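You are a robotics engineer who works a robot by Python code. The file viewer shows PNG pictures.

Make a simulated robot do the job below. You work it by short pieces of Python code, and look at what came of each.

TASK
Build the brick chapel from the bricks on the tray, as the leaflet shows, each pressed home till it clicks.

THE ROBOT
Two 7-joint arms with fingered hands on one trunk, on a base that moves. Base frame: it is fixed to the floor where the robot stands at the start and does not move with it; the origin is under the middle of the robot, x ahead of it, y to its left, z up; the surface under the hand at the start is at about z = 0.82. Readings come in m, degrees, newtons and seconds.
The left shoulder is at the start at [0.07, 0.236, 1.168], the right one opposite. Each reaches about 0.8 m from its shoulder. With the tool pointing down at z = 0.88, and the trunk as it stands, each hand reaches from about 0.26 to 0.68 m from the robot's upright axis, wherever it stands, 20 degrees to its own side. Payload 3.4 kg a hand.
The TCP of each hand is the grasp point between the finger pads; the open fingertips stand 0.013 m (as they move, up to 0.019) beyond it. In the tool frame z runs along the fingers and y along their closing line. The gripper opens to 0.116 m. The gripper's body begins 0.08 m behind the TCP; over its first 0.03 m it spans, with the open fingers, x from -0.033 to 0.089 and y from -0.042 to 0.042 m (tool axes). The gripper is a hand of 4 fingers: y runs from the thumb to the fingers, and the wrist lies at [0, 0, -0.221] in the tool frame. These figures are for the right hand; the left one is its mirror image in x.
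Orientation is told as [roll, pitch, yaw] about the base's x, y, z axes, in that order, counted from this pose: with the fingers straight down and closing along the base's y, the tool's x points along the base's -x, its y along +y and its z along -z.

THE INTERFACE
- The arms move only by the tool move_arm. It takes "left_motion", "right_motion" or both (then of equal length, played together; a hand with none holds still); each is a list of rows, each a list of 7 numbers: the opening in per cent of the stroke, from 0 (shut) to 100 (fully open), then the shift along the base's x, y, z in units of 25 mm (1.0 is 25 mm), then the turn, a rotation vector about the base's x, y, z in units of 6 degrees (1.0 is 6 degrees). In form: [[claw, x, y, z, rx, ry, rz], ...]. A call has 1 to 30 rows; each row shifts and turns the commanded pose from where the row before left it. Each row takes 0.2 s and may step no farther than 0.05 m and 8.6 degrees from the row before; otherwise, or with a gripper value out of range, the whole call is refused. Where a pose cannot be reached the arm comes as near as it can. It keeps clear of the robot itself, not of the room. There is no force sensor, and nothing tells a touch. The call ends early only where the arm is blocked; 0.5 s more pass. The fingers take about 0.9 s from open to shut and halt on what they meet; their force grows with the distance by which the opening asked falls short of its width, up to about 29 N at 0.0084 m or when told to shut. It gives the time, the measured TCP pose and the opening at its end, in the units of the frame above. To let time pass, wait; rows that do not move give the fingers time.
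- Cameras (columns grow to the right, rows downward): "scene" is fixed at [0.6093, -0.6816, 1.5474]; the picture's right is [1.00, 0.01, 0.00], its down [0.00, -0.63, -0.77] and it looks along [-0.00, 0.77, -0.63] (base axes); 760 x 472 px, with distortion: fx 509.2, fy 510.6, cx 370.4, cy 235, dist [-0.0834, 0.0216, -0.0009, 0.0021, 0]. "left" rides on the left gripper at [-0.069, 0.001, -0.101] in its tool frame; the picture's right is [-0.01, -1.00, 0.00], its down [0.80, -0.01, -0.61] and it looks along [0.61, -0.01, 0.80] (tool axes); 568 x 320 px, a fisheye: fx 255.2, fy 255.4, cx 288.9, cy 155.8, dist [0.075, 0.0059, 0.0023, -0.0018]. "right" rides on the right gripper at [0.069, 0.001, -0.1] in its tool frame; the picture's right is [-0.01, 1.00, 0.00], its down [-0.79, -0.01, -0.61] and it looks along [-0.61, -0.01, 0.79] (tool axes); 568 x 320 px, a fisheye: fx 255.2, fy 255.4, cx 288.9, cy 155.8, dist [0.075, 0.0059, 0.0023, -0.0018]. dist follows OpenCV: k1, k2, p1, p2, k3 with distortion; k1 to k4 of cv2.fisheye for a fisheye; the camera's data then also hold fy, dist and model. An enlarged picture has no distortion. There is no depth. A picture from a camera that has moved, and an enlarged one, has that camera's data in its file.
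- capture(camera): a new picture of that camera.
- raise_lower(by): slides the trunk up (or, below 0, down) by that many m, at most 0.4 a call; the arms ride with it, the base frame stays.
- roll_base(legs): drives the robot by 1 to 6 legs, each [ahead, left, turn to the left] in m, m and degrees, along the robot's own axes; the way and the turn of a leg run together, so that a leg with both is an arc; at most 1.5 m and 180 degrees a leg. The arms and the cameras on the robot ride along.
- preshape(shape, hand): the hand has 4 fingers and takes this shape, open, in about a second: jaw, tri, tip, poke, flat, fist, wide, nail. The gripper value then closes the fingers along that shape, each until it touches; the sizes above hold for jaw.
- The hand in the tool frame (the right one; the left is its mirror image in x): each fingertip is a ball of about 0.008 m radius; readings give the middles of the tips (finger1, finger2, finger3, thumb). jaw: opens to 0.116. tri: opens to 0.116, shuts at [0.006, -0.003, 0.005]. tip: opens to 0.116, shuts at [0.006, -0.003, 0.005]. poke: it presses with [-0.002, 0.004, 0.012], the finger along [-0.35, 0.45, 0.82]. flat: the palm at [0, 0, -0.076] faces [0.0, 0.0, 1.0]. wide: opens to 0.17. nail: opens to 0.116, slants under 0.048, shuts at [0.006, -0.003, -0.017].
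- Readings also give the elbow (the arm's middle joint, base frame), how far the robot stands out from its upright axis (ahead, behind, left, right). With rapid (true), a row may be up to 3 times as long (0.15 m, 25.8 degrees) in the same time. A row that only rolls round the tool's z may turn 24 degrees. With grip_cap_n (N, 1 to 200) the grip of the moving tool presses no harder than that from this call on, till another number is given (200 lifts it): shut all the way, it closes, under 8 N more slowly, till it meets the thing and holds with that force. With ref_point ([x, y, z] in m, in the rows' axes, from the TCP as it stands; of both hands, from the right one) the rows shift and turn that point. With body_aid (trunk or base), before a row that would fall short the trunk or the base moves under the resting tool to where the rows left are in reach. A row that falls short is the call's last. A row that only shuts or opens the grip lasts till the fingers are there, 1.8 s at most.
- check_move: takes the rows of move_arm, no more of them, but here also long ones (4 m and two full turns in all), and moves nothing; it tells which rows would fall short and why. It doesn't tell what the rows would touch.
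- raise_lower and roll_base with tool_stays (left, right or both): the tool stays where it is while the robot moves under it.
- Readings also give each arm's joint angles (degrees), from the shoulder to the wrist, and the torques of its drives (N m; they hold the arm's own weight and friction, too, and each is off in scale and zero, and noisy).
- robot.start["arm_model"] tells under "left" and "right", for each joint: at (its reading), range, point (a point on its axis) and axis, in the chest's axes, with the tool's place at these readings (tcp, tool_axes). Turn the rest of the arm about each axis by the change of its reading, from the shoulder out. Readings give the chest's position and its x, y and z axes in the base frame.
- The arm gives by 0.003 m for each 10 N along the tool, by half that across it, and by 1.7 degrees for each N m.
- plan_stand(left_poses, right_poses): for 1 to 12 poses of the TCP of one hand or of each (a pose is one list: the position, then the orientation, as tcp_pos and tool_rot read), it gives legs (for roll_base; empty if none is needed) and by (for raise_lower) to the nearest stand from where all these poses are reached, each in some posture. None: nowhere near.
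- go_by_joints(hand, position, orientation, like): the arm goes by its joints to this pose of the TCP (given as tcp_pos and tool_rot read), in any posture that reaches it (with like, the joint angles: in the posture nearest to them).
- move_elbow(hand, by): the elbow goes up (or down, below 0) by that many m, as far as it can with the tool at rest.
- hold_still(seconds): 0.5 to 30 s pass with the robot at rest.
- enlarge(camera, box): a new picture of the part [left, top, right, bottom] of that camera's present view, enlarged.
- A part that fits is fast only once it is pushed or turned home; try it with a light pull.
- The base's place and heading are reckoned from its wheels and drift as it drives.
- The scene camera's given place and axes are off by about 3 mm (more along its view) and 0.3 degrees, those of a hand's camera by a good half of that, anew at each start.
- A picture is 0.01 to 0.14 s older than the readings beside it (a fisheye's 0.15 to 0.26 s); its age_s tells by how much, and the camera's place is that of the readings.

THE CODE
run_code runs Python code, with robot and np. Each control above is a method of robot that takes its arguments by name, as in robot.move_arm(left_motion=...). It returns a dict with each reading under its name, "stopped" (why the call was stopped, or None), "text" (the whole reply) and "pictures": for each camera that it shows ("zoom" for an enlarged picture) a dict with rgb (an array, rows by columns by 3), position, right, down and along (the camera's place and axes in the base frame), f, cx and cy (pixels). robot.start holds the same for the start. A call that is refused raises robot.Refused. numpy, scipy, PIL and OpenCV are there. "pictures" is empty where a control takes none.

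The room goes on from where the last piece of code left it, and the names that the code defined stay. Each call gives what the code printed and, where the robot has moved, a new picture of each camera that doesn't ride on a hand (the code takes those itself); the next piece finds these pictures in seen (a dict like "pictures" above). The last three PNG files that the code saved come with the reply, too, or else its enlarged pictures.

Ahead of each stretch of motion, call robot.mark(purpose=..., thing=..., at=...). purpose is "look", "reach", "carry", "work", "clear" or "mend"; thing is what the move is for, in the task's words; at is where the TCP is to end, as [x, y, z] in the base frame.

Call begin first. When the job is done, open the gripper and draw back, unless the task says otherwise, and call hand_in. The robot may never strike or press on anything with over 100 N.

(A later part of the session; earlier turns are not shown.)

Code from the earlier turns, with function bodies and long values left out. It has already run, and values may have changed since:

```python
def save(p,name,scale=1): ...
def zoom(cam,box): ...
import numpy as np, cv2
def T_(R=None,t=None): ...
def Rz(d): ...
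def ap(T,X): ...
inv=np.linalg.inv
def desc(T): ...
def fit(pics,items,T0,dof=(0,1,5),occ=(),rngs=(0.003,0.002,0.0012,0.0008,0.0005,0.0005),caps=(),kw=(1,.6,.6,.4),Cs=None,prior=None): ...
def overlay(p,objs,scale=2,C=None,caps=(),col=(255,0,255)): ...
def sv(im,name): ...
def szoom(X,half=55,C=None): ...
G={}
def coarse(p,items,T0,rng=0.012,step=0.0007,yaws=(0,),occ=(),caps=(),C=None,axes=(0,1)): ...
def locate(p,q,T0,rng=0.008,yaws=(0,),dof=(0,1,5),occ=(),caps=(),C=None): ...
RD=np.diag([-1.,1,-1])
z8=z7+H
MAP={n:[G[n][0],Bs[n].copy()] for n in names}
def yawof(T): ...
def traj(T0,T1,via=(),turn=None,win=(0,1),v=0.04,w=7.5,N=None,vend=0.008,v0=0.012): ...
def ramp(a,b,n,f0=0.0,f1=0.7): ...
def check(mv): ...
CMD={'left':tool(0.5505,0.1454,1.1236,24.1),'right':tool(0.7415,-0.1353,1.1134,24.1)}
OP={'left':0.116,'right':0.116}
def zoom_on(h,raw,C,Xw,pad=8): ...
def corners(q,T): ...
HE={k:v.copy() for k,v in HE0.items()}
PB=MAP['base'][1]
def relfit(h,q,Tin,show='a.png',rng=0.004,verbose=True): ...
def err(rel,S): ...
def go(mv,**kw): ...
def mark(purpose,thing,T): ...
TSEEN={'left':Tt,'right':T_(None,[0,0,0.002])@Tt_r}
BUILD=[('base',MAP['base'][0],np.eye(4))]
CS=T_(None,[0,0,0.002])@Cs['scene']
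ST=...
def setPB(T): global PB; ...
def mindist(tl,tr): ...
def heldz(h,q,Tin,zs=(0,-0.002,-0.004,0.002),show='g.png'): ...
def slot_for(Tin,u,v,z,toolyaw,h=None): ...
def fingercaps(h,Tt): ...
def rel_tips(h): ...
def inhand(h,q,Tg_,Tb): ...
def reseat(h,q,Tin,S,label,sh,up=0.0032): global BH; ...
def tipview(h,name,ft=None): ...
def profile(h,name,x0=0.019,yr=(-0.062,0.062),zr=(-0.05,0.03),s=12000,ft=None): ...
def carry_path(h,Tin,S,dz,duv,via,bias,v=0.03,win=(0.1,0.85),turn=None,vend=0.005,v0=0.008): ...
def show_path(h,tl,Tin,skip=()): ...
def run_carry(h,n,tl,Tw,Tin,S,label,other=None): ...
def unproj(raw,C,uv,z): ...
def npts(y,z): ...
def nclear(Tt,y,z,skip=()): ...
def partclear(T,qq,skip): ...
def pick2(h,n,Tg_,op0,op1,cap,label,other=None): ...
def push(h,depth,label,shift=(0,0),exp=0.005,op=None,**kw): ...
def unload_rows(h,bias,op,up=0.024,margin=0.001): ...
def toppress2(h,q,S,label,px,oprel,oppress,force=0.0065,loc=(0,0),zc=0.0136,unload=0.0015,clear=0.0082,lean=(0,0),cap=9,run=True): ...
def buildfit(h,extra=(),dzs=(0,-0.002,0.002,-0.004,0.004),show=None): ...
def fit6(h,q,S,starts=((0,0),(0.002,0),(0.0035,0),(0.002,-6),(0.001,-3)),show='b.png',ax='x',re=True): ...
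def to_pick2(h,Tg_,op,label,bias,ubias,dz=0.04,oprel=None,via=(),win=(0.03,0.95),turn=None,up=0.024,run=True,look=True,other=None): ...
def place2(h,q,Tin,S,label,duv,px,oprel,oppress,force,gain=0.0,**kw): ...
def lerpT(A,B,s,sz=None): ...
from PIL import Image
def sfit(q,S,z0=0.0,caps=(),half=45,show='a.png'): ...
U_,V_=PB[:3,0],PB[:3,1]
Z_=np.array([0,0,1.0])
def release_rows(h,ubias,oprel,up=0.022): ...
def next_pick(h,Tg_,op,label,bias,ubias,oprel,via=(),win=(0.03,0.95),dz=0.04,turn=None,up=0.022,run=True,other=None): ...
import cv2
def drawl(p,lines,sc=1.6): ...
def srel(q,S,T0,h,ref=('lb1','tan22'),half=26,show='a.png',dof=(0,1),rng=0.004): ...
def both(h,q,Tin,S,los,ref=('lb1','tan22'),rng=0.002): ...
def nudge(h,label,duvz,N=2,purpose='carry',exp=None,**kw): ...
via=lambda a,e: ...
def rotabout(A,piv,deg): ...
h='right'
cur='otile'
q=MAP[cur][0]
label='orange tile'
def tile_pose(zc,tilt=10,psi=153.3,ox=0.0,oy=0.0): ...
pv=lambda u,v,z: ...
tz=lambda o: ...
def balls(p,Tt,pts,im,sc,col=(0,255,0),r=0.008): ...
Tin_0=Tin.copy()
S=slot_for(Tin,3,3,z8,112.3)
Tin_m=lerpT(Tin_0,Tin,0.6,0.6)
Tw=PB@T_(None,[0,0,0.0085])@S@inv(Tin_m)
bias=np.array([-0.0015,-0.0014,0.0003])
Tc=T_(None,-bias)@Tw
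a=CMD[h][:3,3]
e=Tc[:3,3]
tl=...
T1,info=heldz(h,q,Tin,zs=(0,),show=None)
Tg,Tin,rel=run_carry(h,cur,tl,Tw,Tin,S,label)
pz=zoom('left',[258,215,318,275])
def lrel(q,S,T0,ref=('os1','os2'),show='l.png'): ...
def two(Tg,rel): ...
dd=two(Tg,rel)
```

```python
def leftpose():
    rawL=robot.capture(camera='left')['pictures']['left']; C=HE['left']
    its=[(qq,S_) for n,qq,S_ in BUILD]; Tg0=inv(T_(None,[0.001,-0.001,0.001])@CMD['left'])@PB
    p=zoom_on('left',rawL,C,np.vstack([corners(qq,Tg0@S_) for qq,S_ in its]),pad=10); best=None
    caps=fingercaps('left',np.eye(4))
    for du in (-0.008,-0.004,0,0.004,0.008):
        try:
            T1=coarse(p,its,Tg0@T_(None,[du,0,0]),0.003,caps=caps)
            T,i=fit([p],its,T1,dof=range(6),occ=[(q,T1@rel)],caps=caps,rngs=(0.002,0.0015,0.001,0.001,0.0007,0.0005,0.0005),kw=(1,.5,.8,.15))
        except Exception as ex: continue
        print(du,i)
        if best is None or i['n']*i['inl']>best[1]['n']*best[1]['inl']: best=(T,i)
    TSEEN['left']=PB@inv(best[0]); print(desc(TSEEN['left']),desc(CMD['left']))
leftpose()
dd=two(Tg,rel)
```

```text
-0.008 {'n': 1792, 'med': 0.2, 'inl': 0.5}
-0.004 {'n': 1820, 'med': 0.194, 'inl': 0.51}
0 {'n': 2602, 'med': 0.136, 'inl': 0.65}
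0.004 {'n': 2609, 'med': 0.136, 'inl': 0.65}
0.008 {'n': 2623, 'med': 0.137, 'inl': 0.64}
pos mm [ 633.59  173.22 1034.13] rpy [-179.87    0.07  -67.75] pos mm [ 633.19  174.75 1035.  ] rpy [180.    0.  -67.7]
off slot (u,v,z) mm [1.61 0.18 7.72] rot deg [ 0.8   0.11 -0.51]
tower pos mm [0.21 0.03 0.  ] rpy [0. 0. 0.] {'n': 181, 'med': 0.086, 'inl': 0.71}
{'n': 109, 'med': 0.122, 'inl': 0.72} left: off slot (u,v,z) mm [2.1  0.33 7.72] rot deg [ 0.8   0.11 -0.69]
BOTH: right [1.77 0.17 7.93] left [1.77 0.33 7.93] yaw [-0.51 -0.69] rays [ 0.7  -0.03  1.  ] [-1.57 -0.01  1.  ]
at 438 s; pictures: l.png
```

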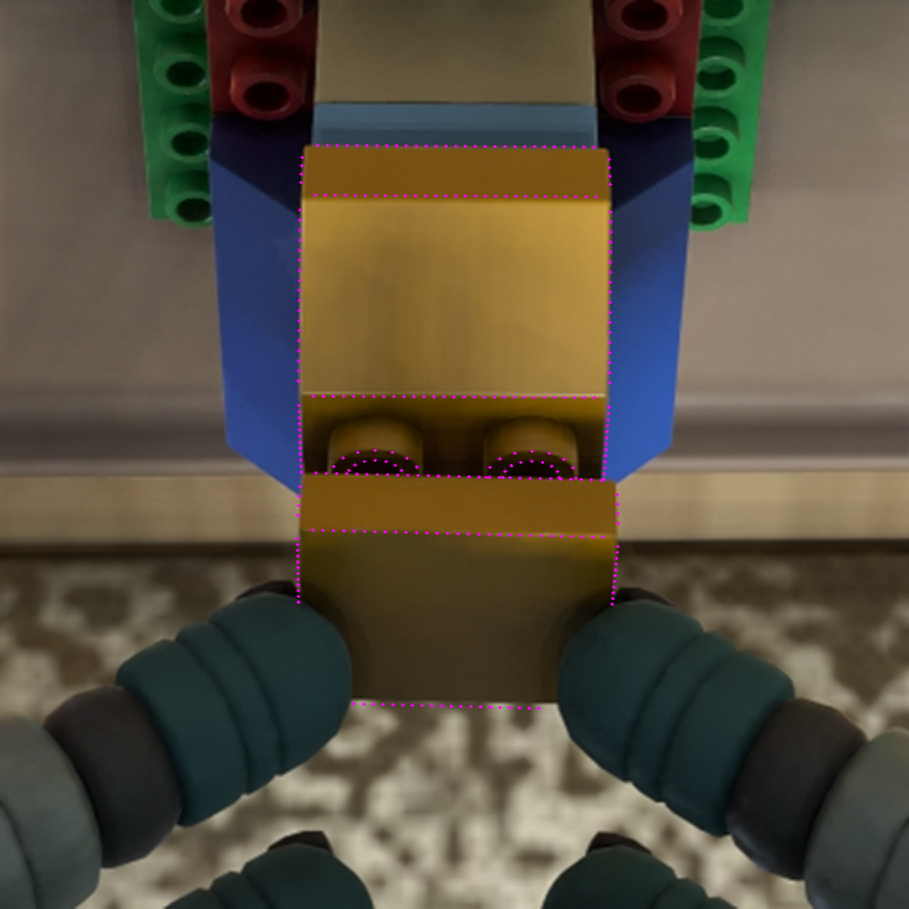

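```python
A=CMD[h]; piv=ap(A@Tin,[0,0,0])
tl=[T_(None,PB[:3,:3]@(np.array(s)*1e-3))@rotabout(A,piv,yw) for s,yw in (((-1.2,-0.2,-1.2),0.4),((-1.75,-0.25,-2.6),0.55))]
mark('carry',label,tl[-1]); go({h:(tl,OP[h])})
Tg,Tin,rel,_=relfit(h,q,Tin,rng=0.002,dzs=(0,0.0015,-0.0015)); dd=two(Tg,rel)
```

```text
right t=438.7 rows 2 read-cmd mm [-1.3 -0.7  0.3] deg [-0.1  0.  -0.2] open 0.0215 q [87.9, 20.7, -86.2, 85.6, -96.5, 101.3, 66.2]
build {'n': 1195, 'med': 0.096, 'inl': 0.79} tcp-cmd mm [-0.75 -2.38  0.41] rot [ 0.35  0.32 -0.23]
held {'n': 115, 'med': 0.019, 'inl': 1.0} in hand pos mm [21.08 -1.12  1.63] rpy [  0.47   8.89 179.96]
off slot (u,v,z) mm [-1.06  0.51  5.31] rot deg [ 0.76  0.08 -0.06]
tower pos mm [0.26 0.02 0.  ] rpy [0. 0. 0.] {'n': 144, 'med': 0.087, 'inl': 0.71}
{'n': 107, 'med': 0.096, 'inl': 0.75} left: off slot (u,v,z) mm [-0.75  0.67  5.32] rot deg [ 0.76  0.08 -0.36]
BOTH: right [-0.96  0.5   5.45] left [-0.96  0.67  5.45] yaw [-0.06 -0.36] rays [ 0.7  -0.02  1.  ] [-1.57 -0.01  1.  ]
at 443 s; pictures: scene, a.png, l.png
```

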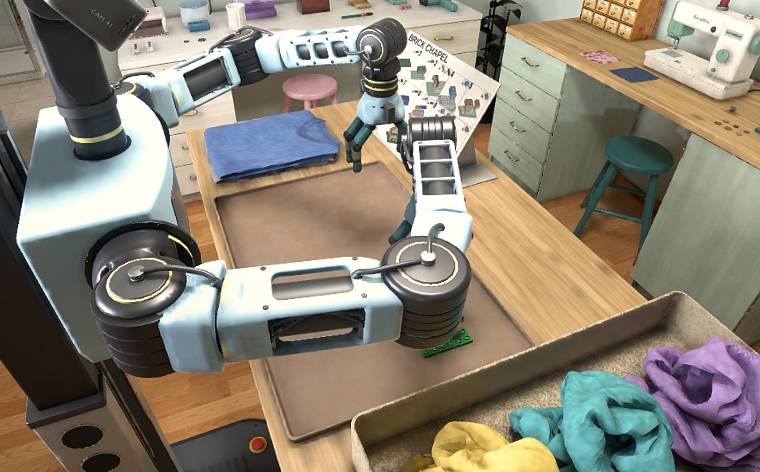

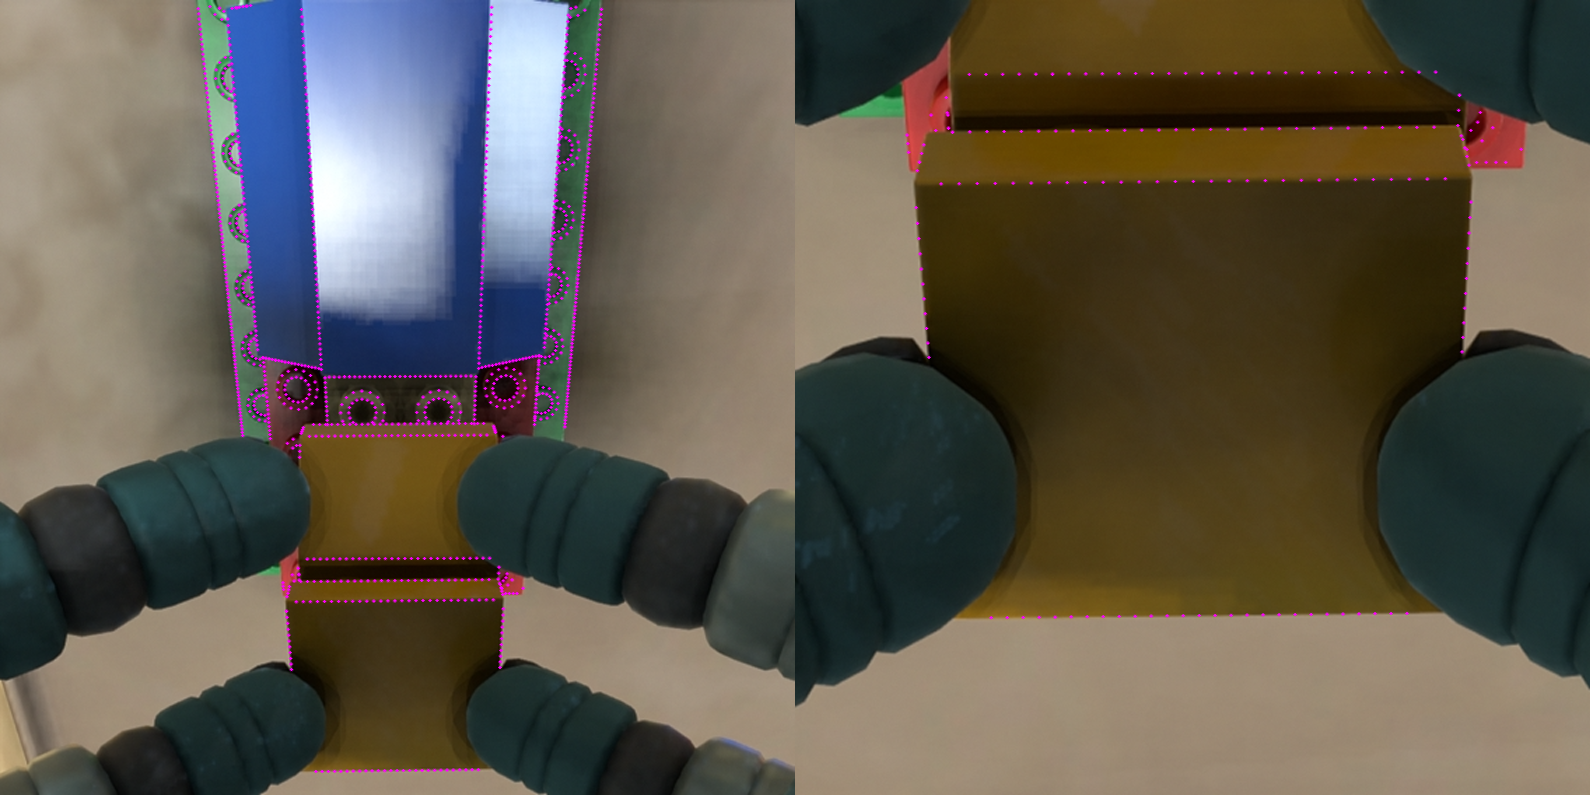

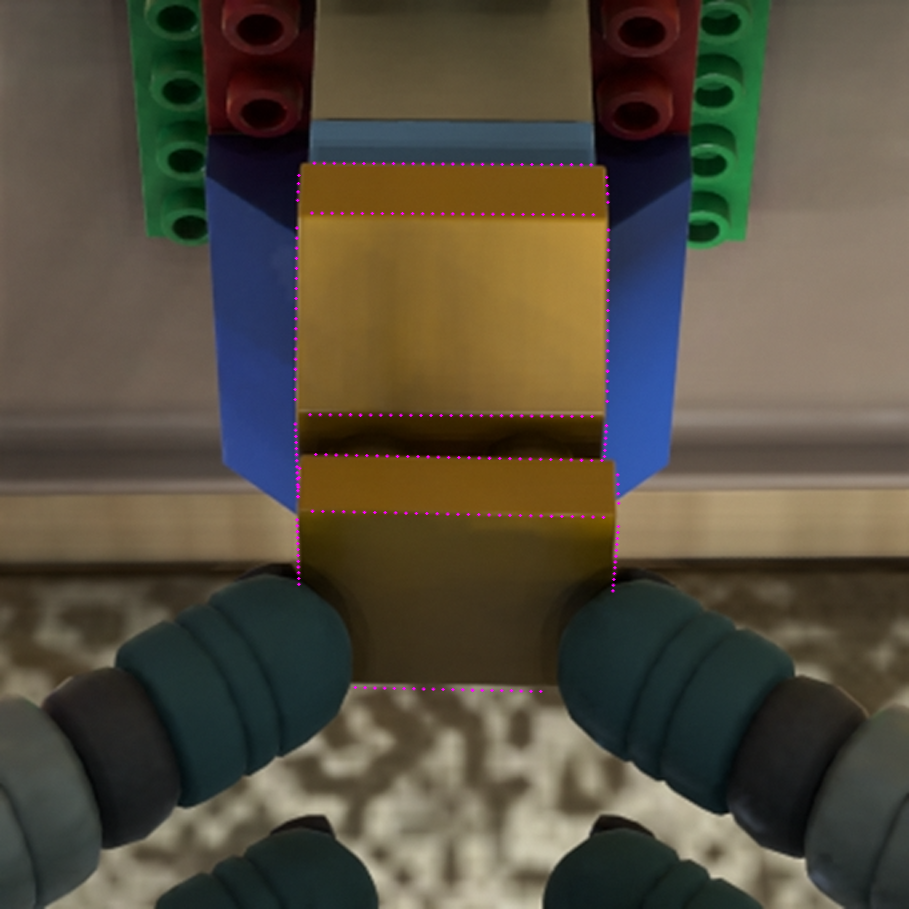

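```python
nudge(h,label,(0.7,-0.5,-0.9),N=1)
Tg,Tin,rel,_=relfit(h,q,Tin,rng=0.002,dzs=(0,0.0015,-0.0015),show=None); dd=two(Tg,rel)
```

```text
right t=444.1 rows 1 read-cmd mm [-1.1 -0.4  1. ] deg [ 0.   0.1 -0.2] open 0.0215 q [87.9, 21.0, -86.1, 86.0, -96.5, 101.3, 66.3]
build {'n': 1231, 'med': 0.084, 'inl': 0.79} tcp-cmd mm [-0.72 -2.66  0.54] rot [ 0.33  0.29 -0.24]
held {'n': 115, 'med': 0.022, 'inl': 1.0} in hand pos mm [21.02 -1.1   1.71] rpy [  0.47   8.87 179.97]
off slot (u,v,z) mm [-0.04 -0.08  4.61] rot deg [ 0.78  0.03 -0.05]
tower pos mm [ 0.22 -0.05  0.  ] rpy [0. 0. 0.] {'n': 146, 'med': 0.111, 'inl': 0.73}
{'n': 98, 'med': 0.08, 'inl': 0.86} left: off slot (u,v,z) mm [0.26 0.29 4.62] rot deg [ 0.78  0.03 -0.3 ]
BOTH: right [ 0.05 -0.08  4.75] left [0.05 0.29 4.75] yaw [-0.05 -0.3 ] rays [ 0.7  -0.02  1.  ] [-1.57 -0.01  1.  ]
at 449 s; pictures: scene, l.png
```

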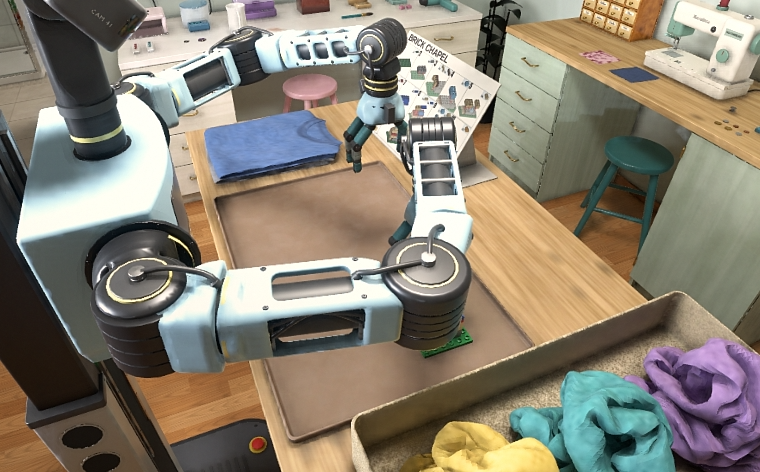

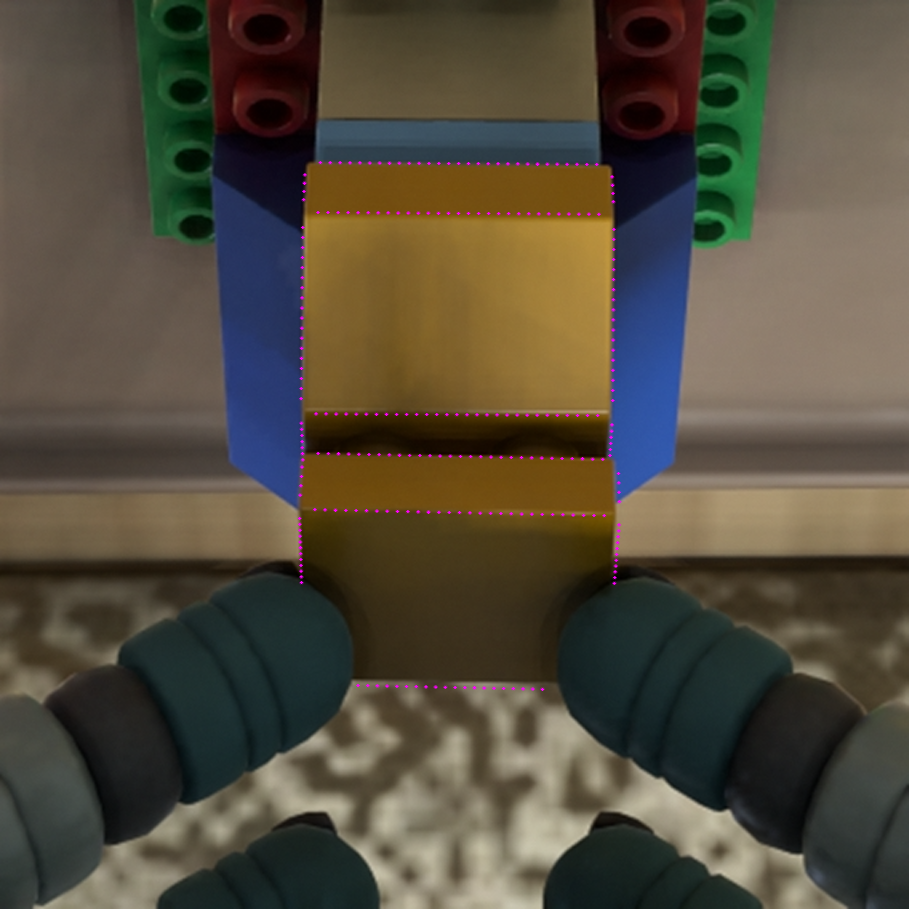

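```python
nudge(h,label,(0.0,0.0,-3.2),N=2,exp=0.0015)
Tg,Tin,rel,_=relfit(h,q,Tin,rng=0.002,dzs=(0,0.0015,-0.0015)); dd=two(Tg,rel); print(ST['right_joint torques'],ST['right_fingertips'])
```

```text
right t=449.6 rows 2 read-cmd mm [-0.4  0.5  2.8] deg [ 0.1 -0.  -0.2] open 0.0216 q [87.7, 20.9, -86.2, 86.0, -96.6, 101.0, 66.4]
build {'n': 1168, 'med': 0.097, 'inl': 0.77} tcp-cmd mm [-1.36 -2.    1.86] rot [ 0.62  0.34 -0.25]
held {'n': 113, 'med': 0.016, 'inl': 0.99} in hand pos mm [20.36 -1.38  1.87] rpy [ -0.12   7.12 179.95]
off slot (u,v,z) mm [-0.27 -0.15  3.1 ] rot deg [ 0.25 -1.43 -0.1 ]
tower pos mm [-0.14  0.17  0.  ] rpy [0. 0. 0.] {'n': 143, 'med': 0.085, 'inl': 0.76}
{'n': 106, 'med': 0.089, 'inl': 0.68} left: off slot (u,v,z) mm [0.2  0.21 3.11] rot deg [ 0.23 -1.44  1.59]
BOTH: right [-0.12 -0.15  3.31] left [-0.11  0.21  3.31] yaw [-0.1   1.59] rays [ 0.71 -0.03  1.  ] [-1.57 -0.01  1.  ]
[12.71, 0.18, 6.01, 0.12, 0.05, -0.07, -0.11] [[0.0191, 0.0163, -0.0181], [-0.0191, 0.0177, -0.019], [-0.0193, -0.0182, -0.0186], [0.0189, -0.0179, -0.0196]]
at 454 s; pictures: scene, a.png, l.png
```

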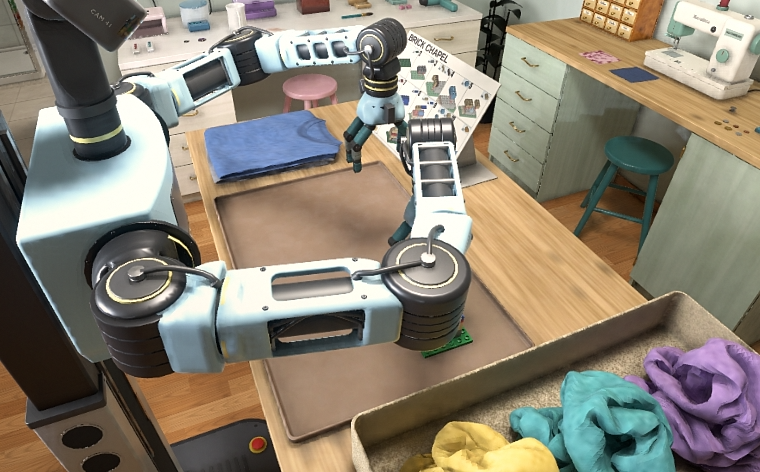

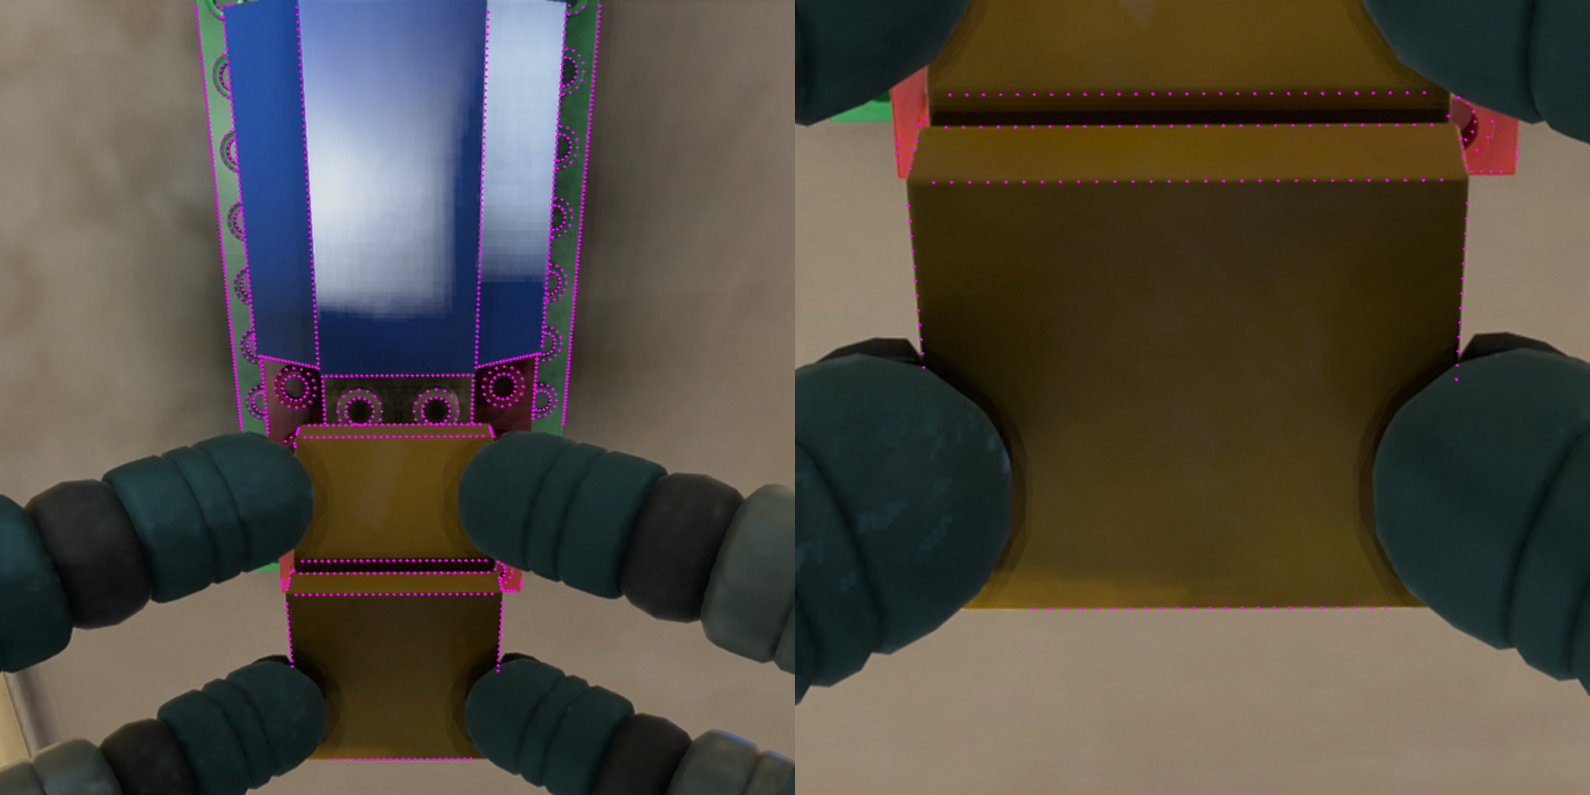

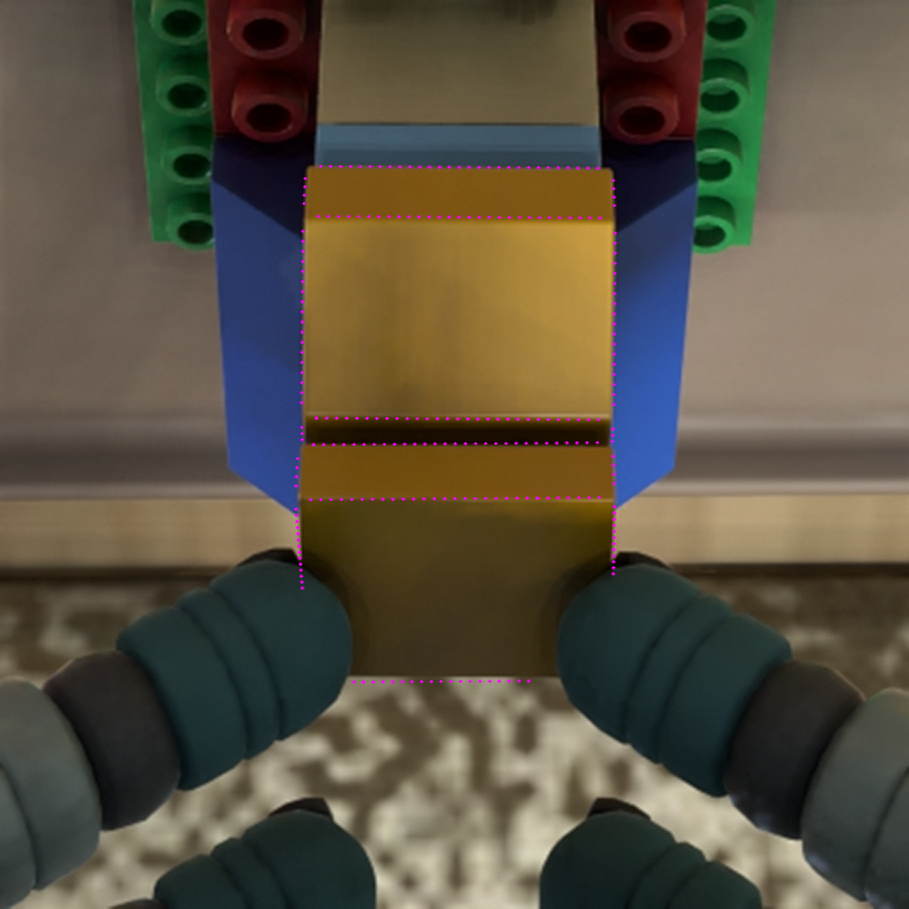

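```python
push(h,0.0095,label,exp=0.0055,grip_cap_n=9)
Tg,T,d,r_=fit6(h,q,S,starts=((0,0),(0.0015,0),(0.003,0)))
pz=zoom('left',[258,205,318,265]); save(pz,'l.png',1.5)
```

```text
right t=455.3 rows 4 read-cmd mm [-2.2 -0.   6.8] deg [ 0.5 -0.1 -0.2] open 0.0196 q [87.1, 21.2, -86.4, 86.1, -97.1, 100.1, 66.3]
build {'n': 975, 'med': 0.122, 'inl': 0.68} -0.002 tcp-cmd mm [-1.5  -1.35  6.73] rot [ 0.5   0.06 -0.25]
{'n': 77, 'med': 0.012, 'inl': 0.99} off slot (u,v,z) mm [-1.01 -0.22 -0.37] rot deg [ 0.44 -1.05 -0.17]
[7.98, 0.16, 2.43, -0.17, 0.32, -0.26, -0.13] [[0.0197, 0.0118, -0.0213], [-0.0191, 0.0177, -0.019], [-0.0193, -0.0182, -0.0186], [0.0195, -0.015, -0.0191]]
at 460 s; pictures: scene, b.png, l.png
```

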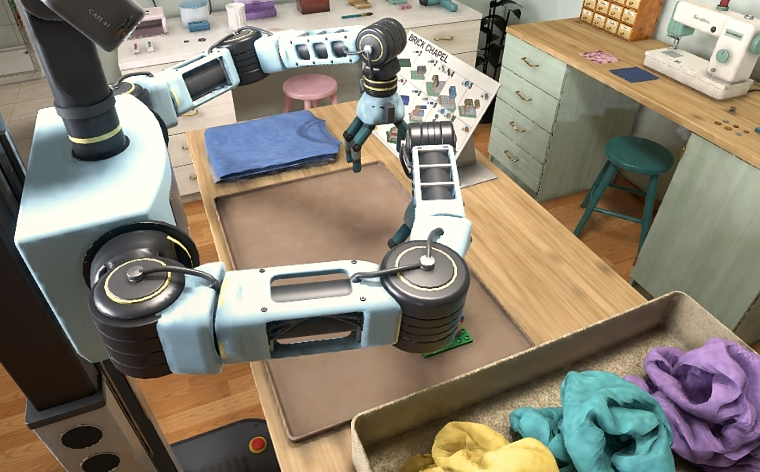

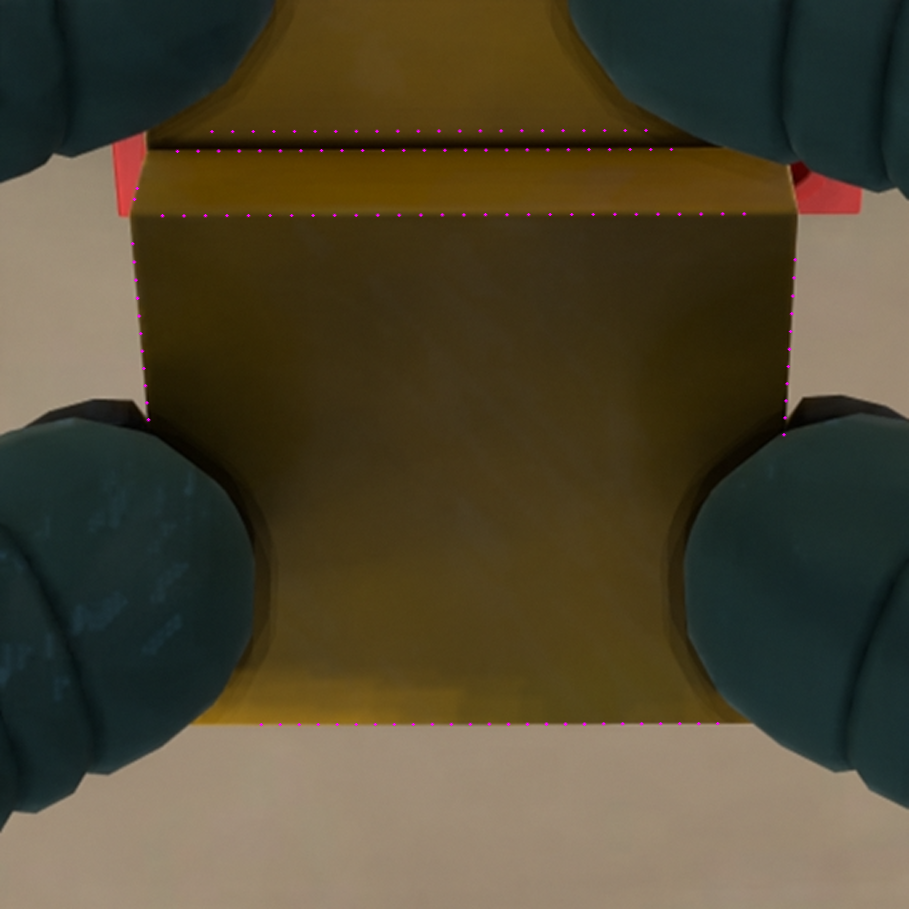

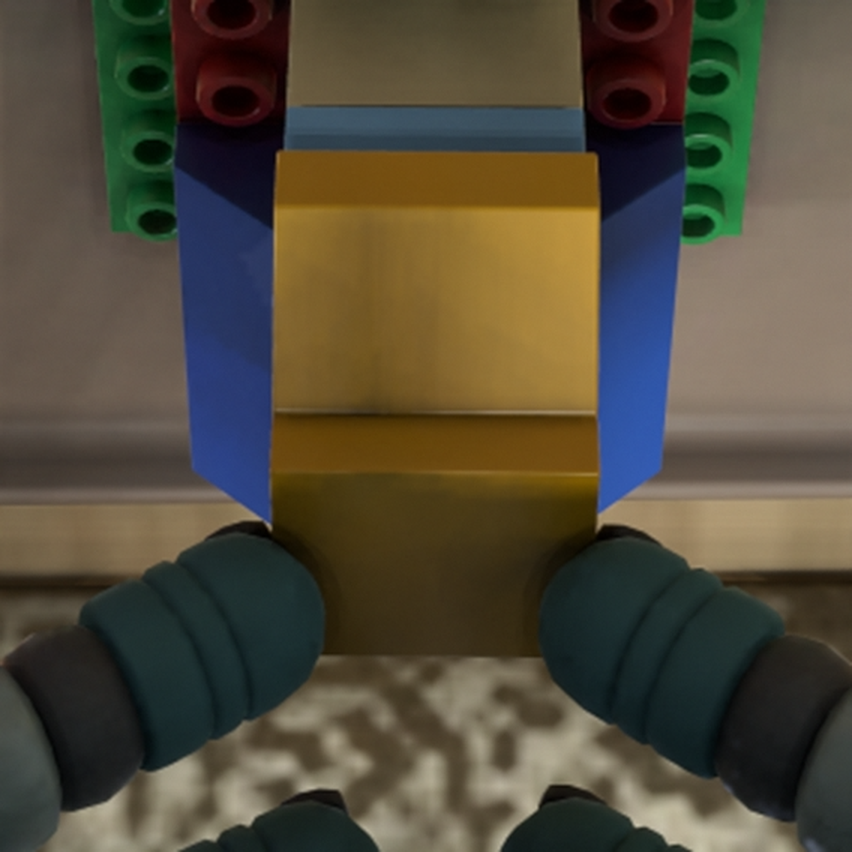

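```python
pz=zoom('right',[245,138,290,168]); a=pz['rgb'].astype(float); a=np.clip((a/np.percentile(a,99))**0.6*255,0,255).astype(np.uint8)
Image.fromarray(cv2.resize(a,None,fx=2,fy=2,interpolation=cv2.INTER_CUBIC)).save('a.png')
pz=zoom('right',[285,138,330,168]); a=pz['rgb'].astype(float); a=np.clip((a/np.percentile(a,99))**0.6*255,0,255).astype(np.uint8)
Image.fromarray(cv2.resize(a,None,fx=2,fy=2,interpolation=cv2.INTER_CUBIC)).save('b.png')
leftpose(); dd=two(Tg,inv(Tg)@T)
```

```text
-0.008 {'n': 1775, 'med': 0.178, 'inl': 0.53}
-0.004 {'n': 1780, 'med': 0.18, 'inl': 0.52}
0 {'n': 2572, 'med': 0.135, 'inl': 0.66}
0.004 {'n': 2571, 'med': 0.135, 'inl': 0.66}
0.008 {'n': 1696, 'med': 0.218, 'inl': 0.48}
pos mm [ 633.01  172.58 1035.04] rpy [-179.8     0.13  -67.75] pos mm [ 633.19  174.75 1035.  ] rpy [180.    0.  -67.7]
off slot (u,v,z) mm [-1.01 -0.22 -0.37] rot deg [ 0.44 -1.05 -0.17]
tower pos mm [0.11 0.07 0.  ] rpy [0. 0. 0.] {'n': 130, 'med': 0.079, 'inl': 0.83}
{'n': 72, 'med': 0.119, 'inl': 0.82} left: off slot (u,v,z) mm [ 1.29 -0.18 -0.38] rot deg [ 0.45 -1.05 -0.65]
BOTH: right [-0.3  -0.25  0.64] left [-0.3  -0.2   0.64] yaw [-0.17 -0.65] rays [ 0.71 -0.03  1.  ] [-1.56 -0.02  1.  ]
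at 466 s; pictures: a.png, b.png, l.png
```

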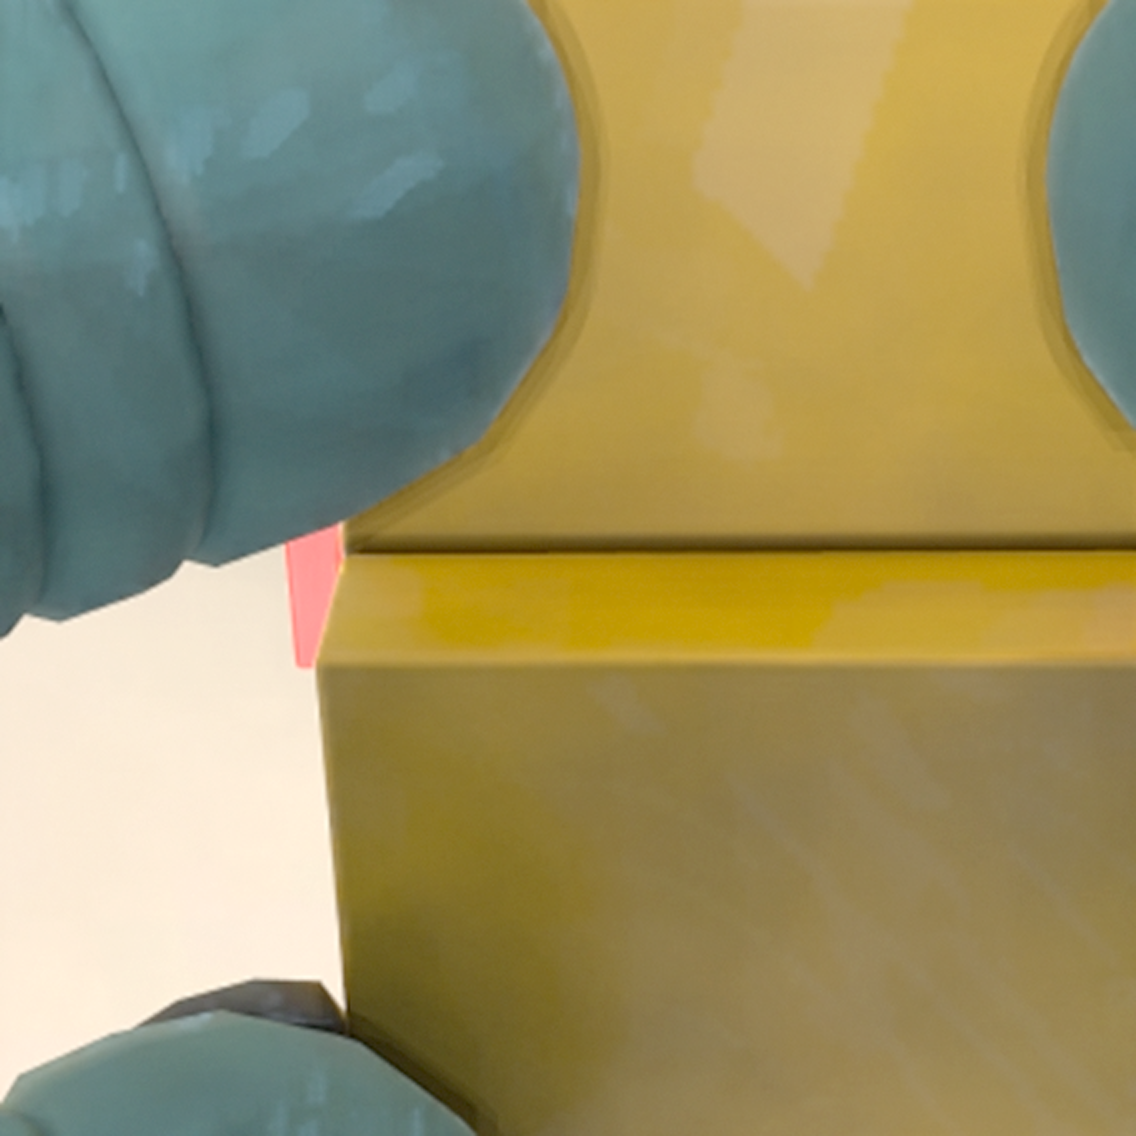

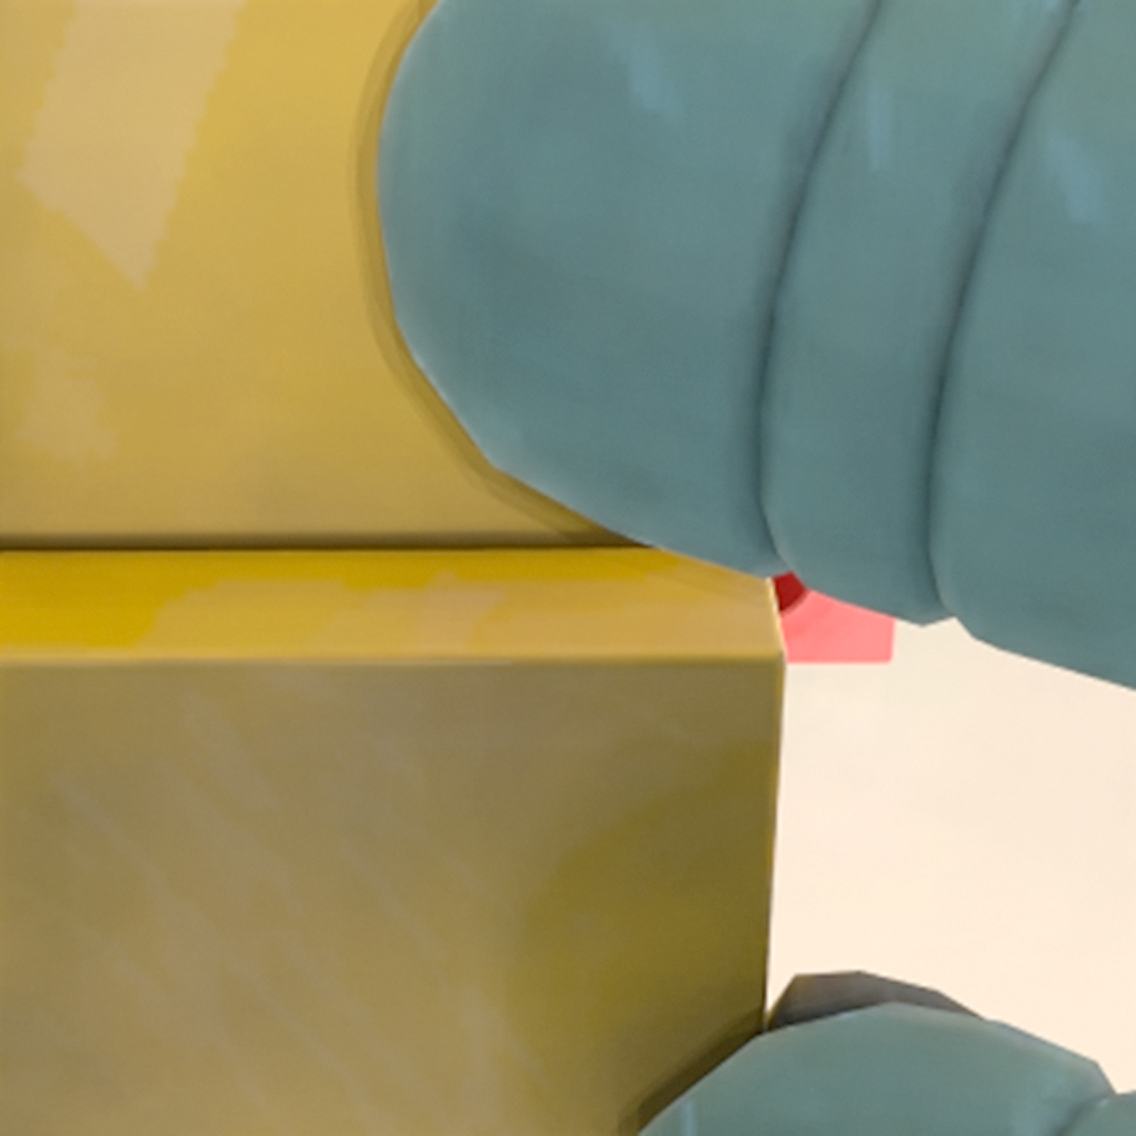

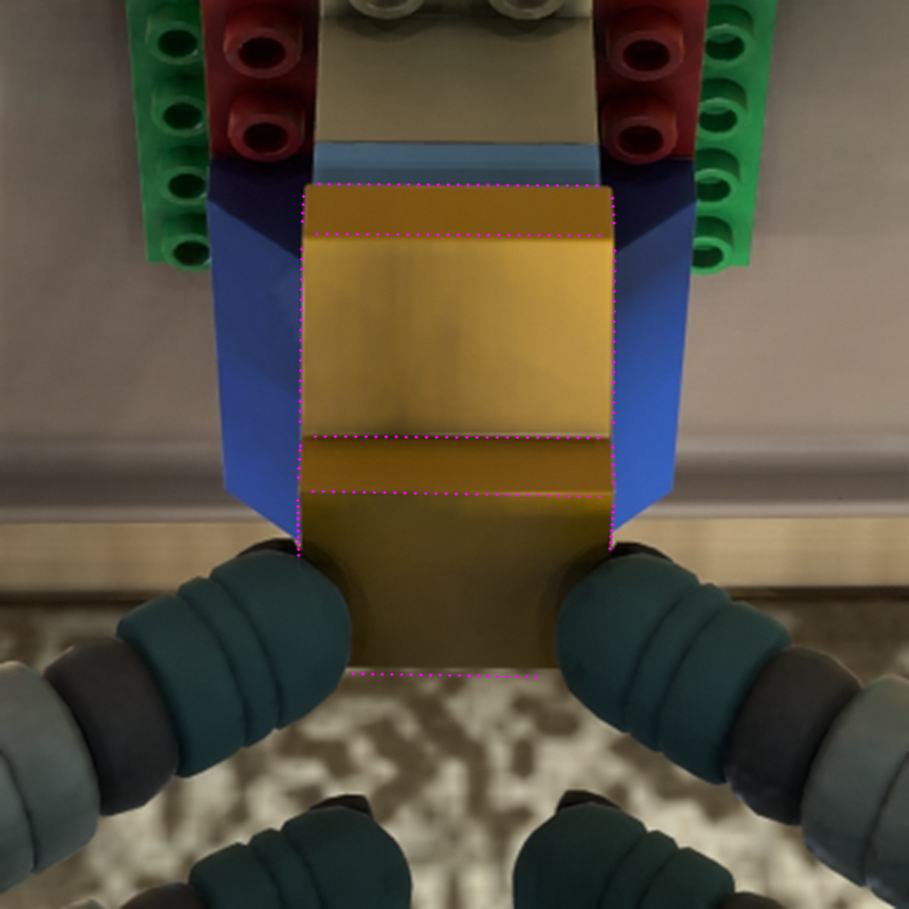

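```python
BUILD.append((cur,q,S)); setPB(PB)
A=CMD[h]; D=TSEEN[h][:3,3]-A[:3,3]-np.array([-0.001,-0.002,0.0004]); print(D)
tr=[T_(None,D*0.6)@A,T_(None,D)@A,T_(None,D+[0,0,0.003])@A,T_(None,D+[0,0,0.014])@A]; opr=[0.022,0.033,0.036,0.036]; a=tr[-1]
Tp=T_(Rz(112)@RD,[0.603,-0.243,0.99])
t2=traj(a,Tp,via=[a[:3,3]+[-0.006,-0.012,0.026],[0.665,-0.135,1.0]],v0=0.016,win=(0.2,0.95))
tr+=t2; opr+=ramp(0.036,0.09,len(t2),0.3,0.9)
print([nclear(T,o/2+0.008,tz(o))[0][0] for T,o in zip(tr,opr)])
mv={h:(tr,opr)}; c=check(mv); print(c); assert c.startswith('every')
mark('clear',label,Tp); go(mv)
Tp_,Tb_=sfit(q,S,half=34)
pz=szoom(ap(PB,[0,0,0.06]),85,CS); save(pz,'b.png',1.8)
pz=zoom('left',[240,140,336,262]); save(pz,'l.png',1.8)
```

```text
[-0.0005  0.0007  0.0063]
[-4.3, 1.4, 3.7, 11.8, 26.6, 38.0, 48.0, 65.7, 87.9, 108.5, 118.3, 126.1, 133.1]
every row is in reach (13 rows)
right t=471.8 rows 13 read-cmd mm [-1.1  0.3 -0.7] deg [-0.1  0.1  0.3] open 0.0884 q [89.9, 73.4, -80.0, 143.8, -82.1, 96.0, 72.6]
plate moved pos mm [-1.03  0.04  0.  ] rpy [ 0.    0.   -0.35] {'n': 363, 'med': 0.093, 'inl': 0.81}
{'n': 186, 'med': 0.131, 'inl': 0.87} z only: off slot (u,v,z) mm [-0.   -0.   -0.17] rot deg [0. 0. 0.]
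at 472 s; pictures: scene, a.png, b.png, l.png
```

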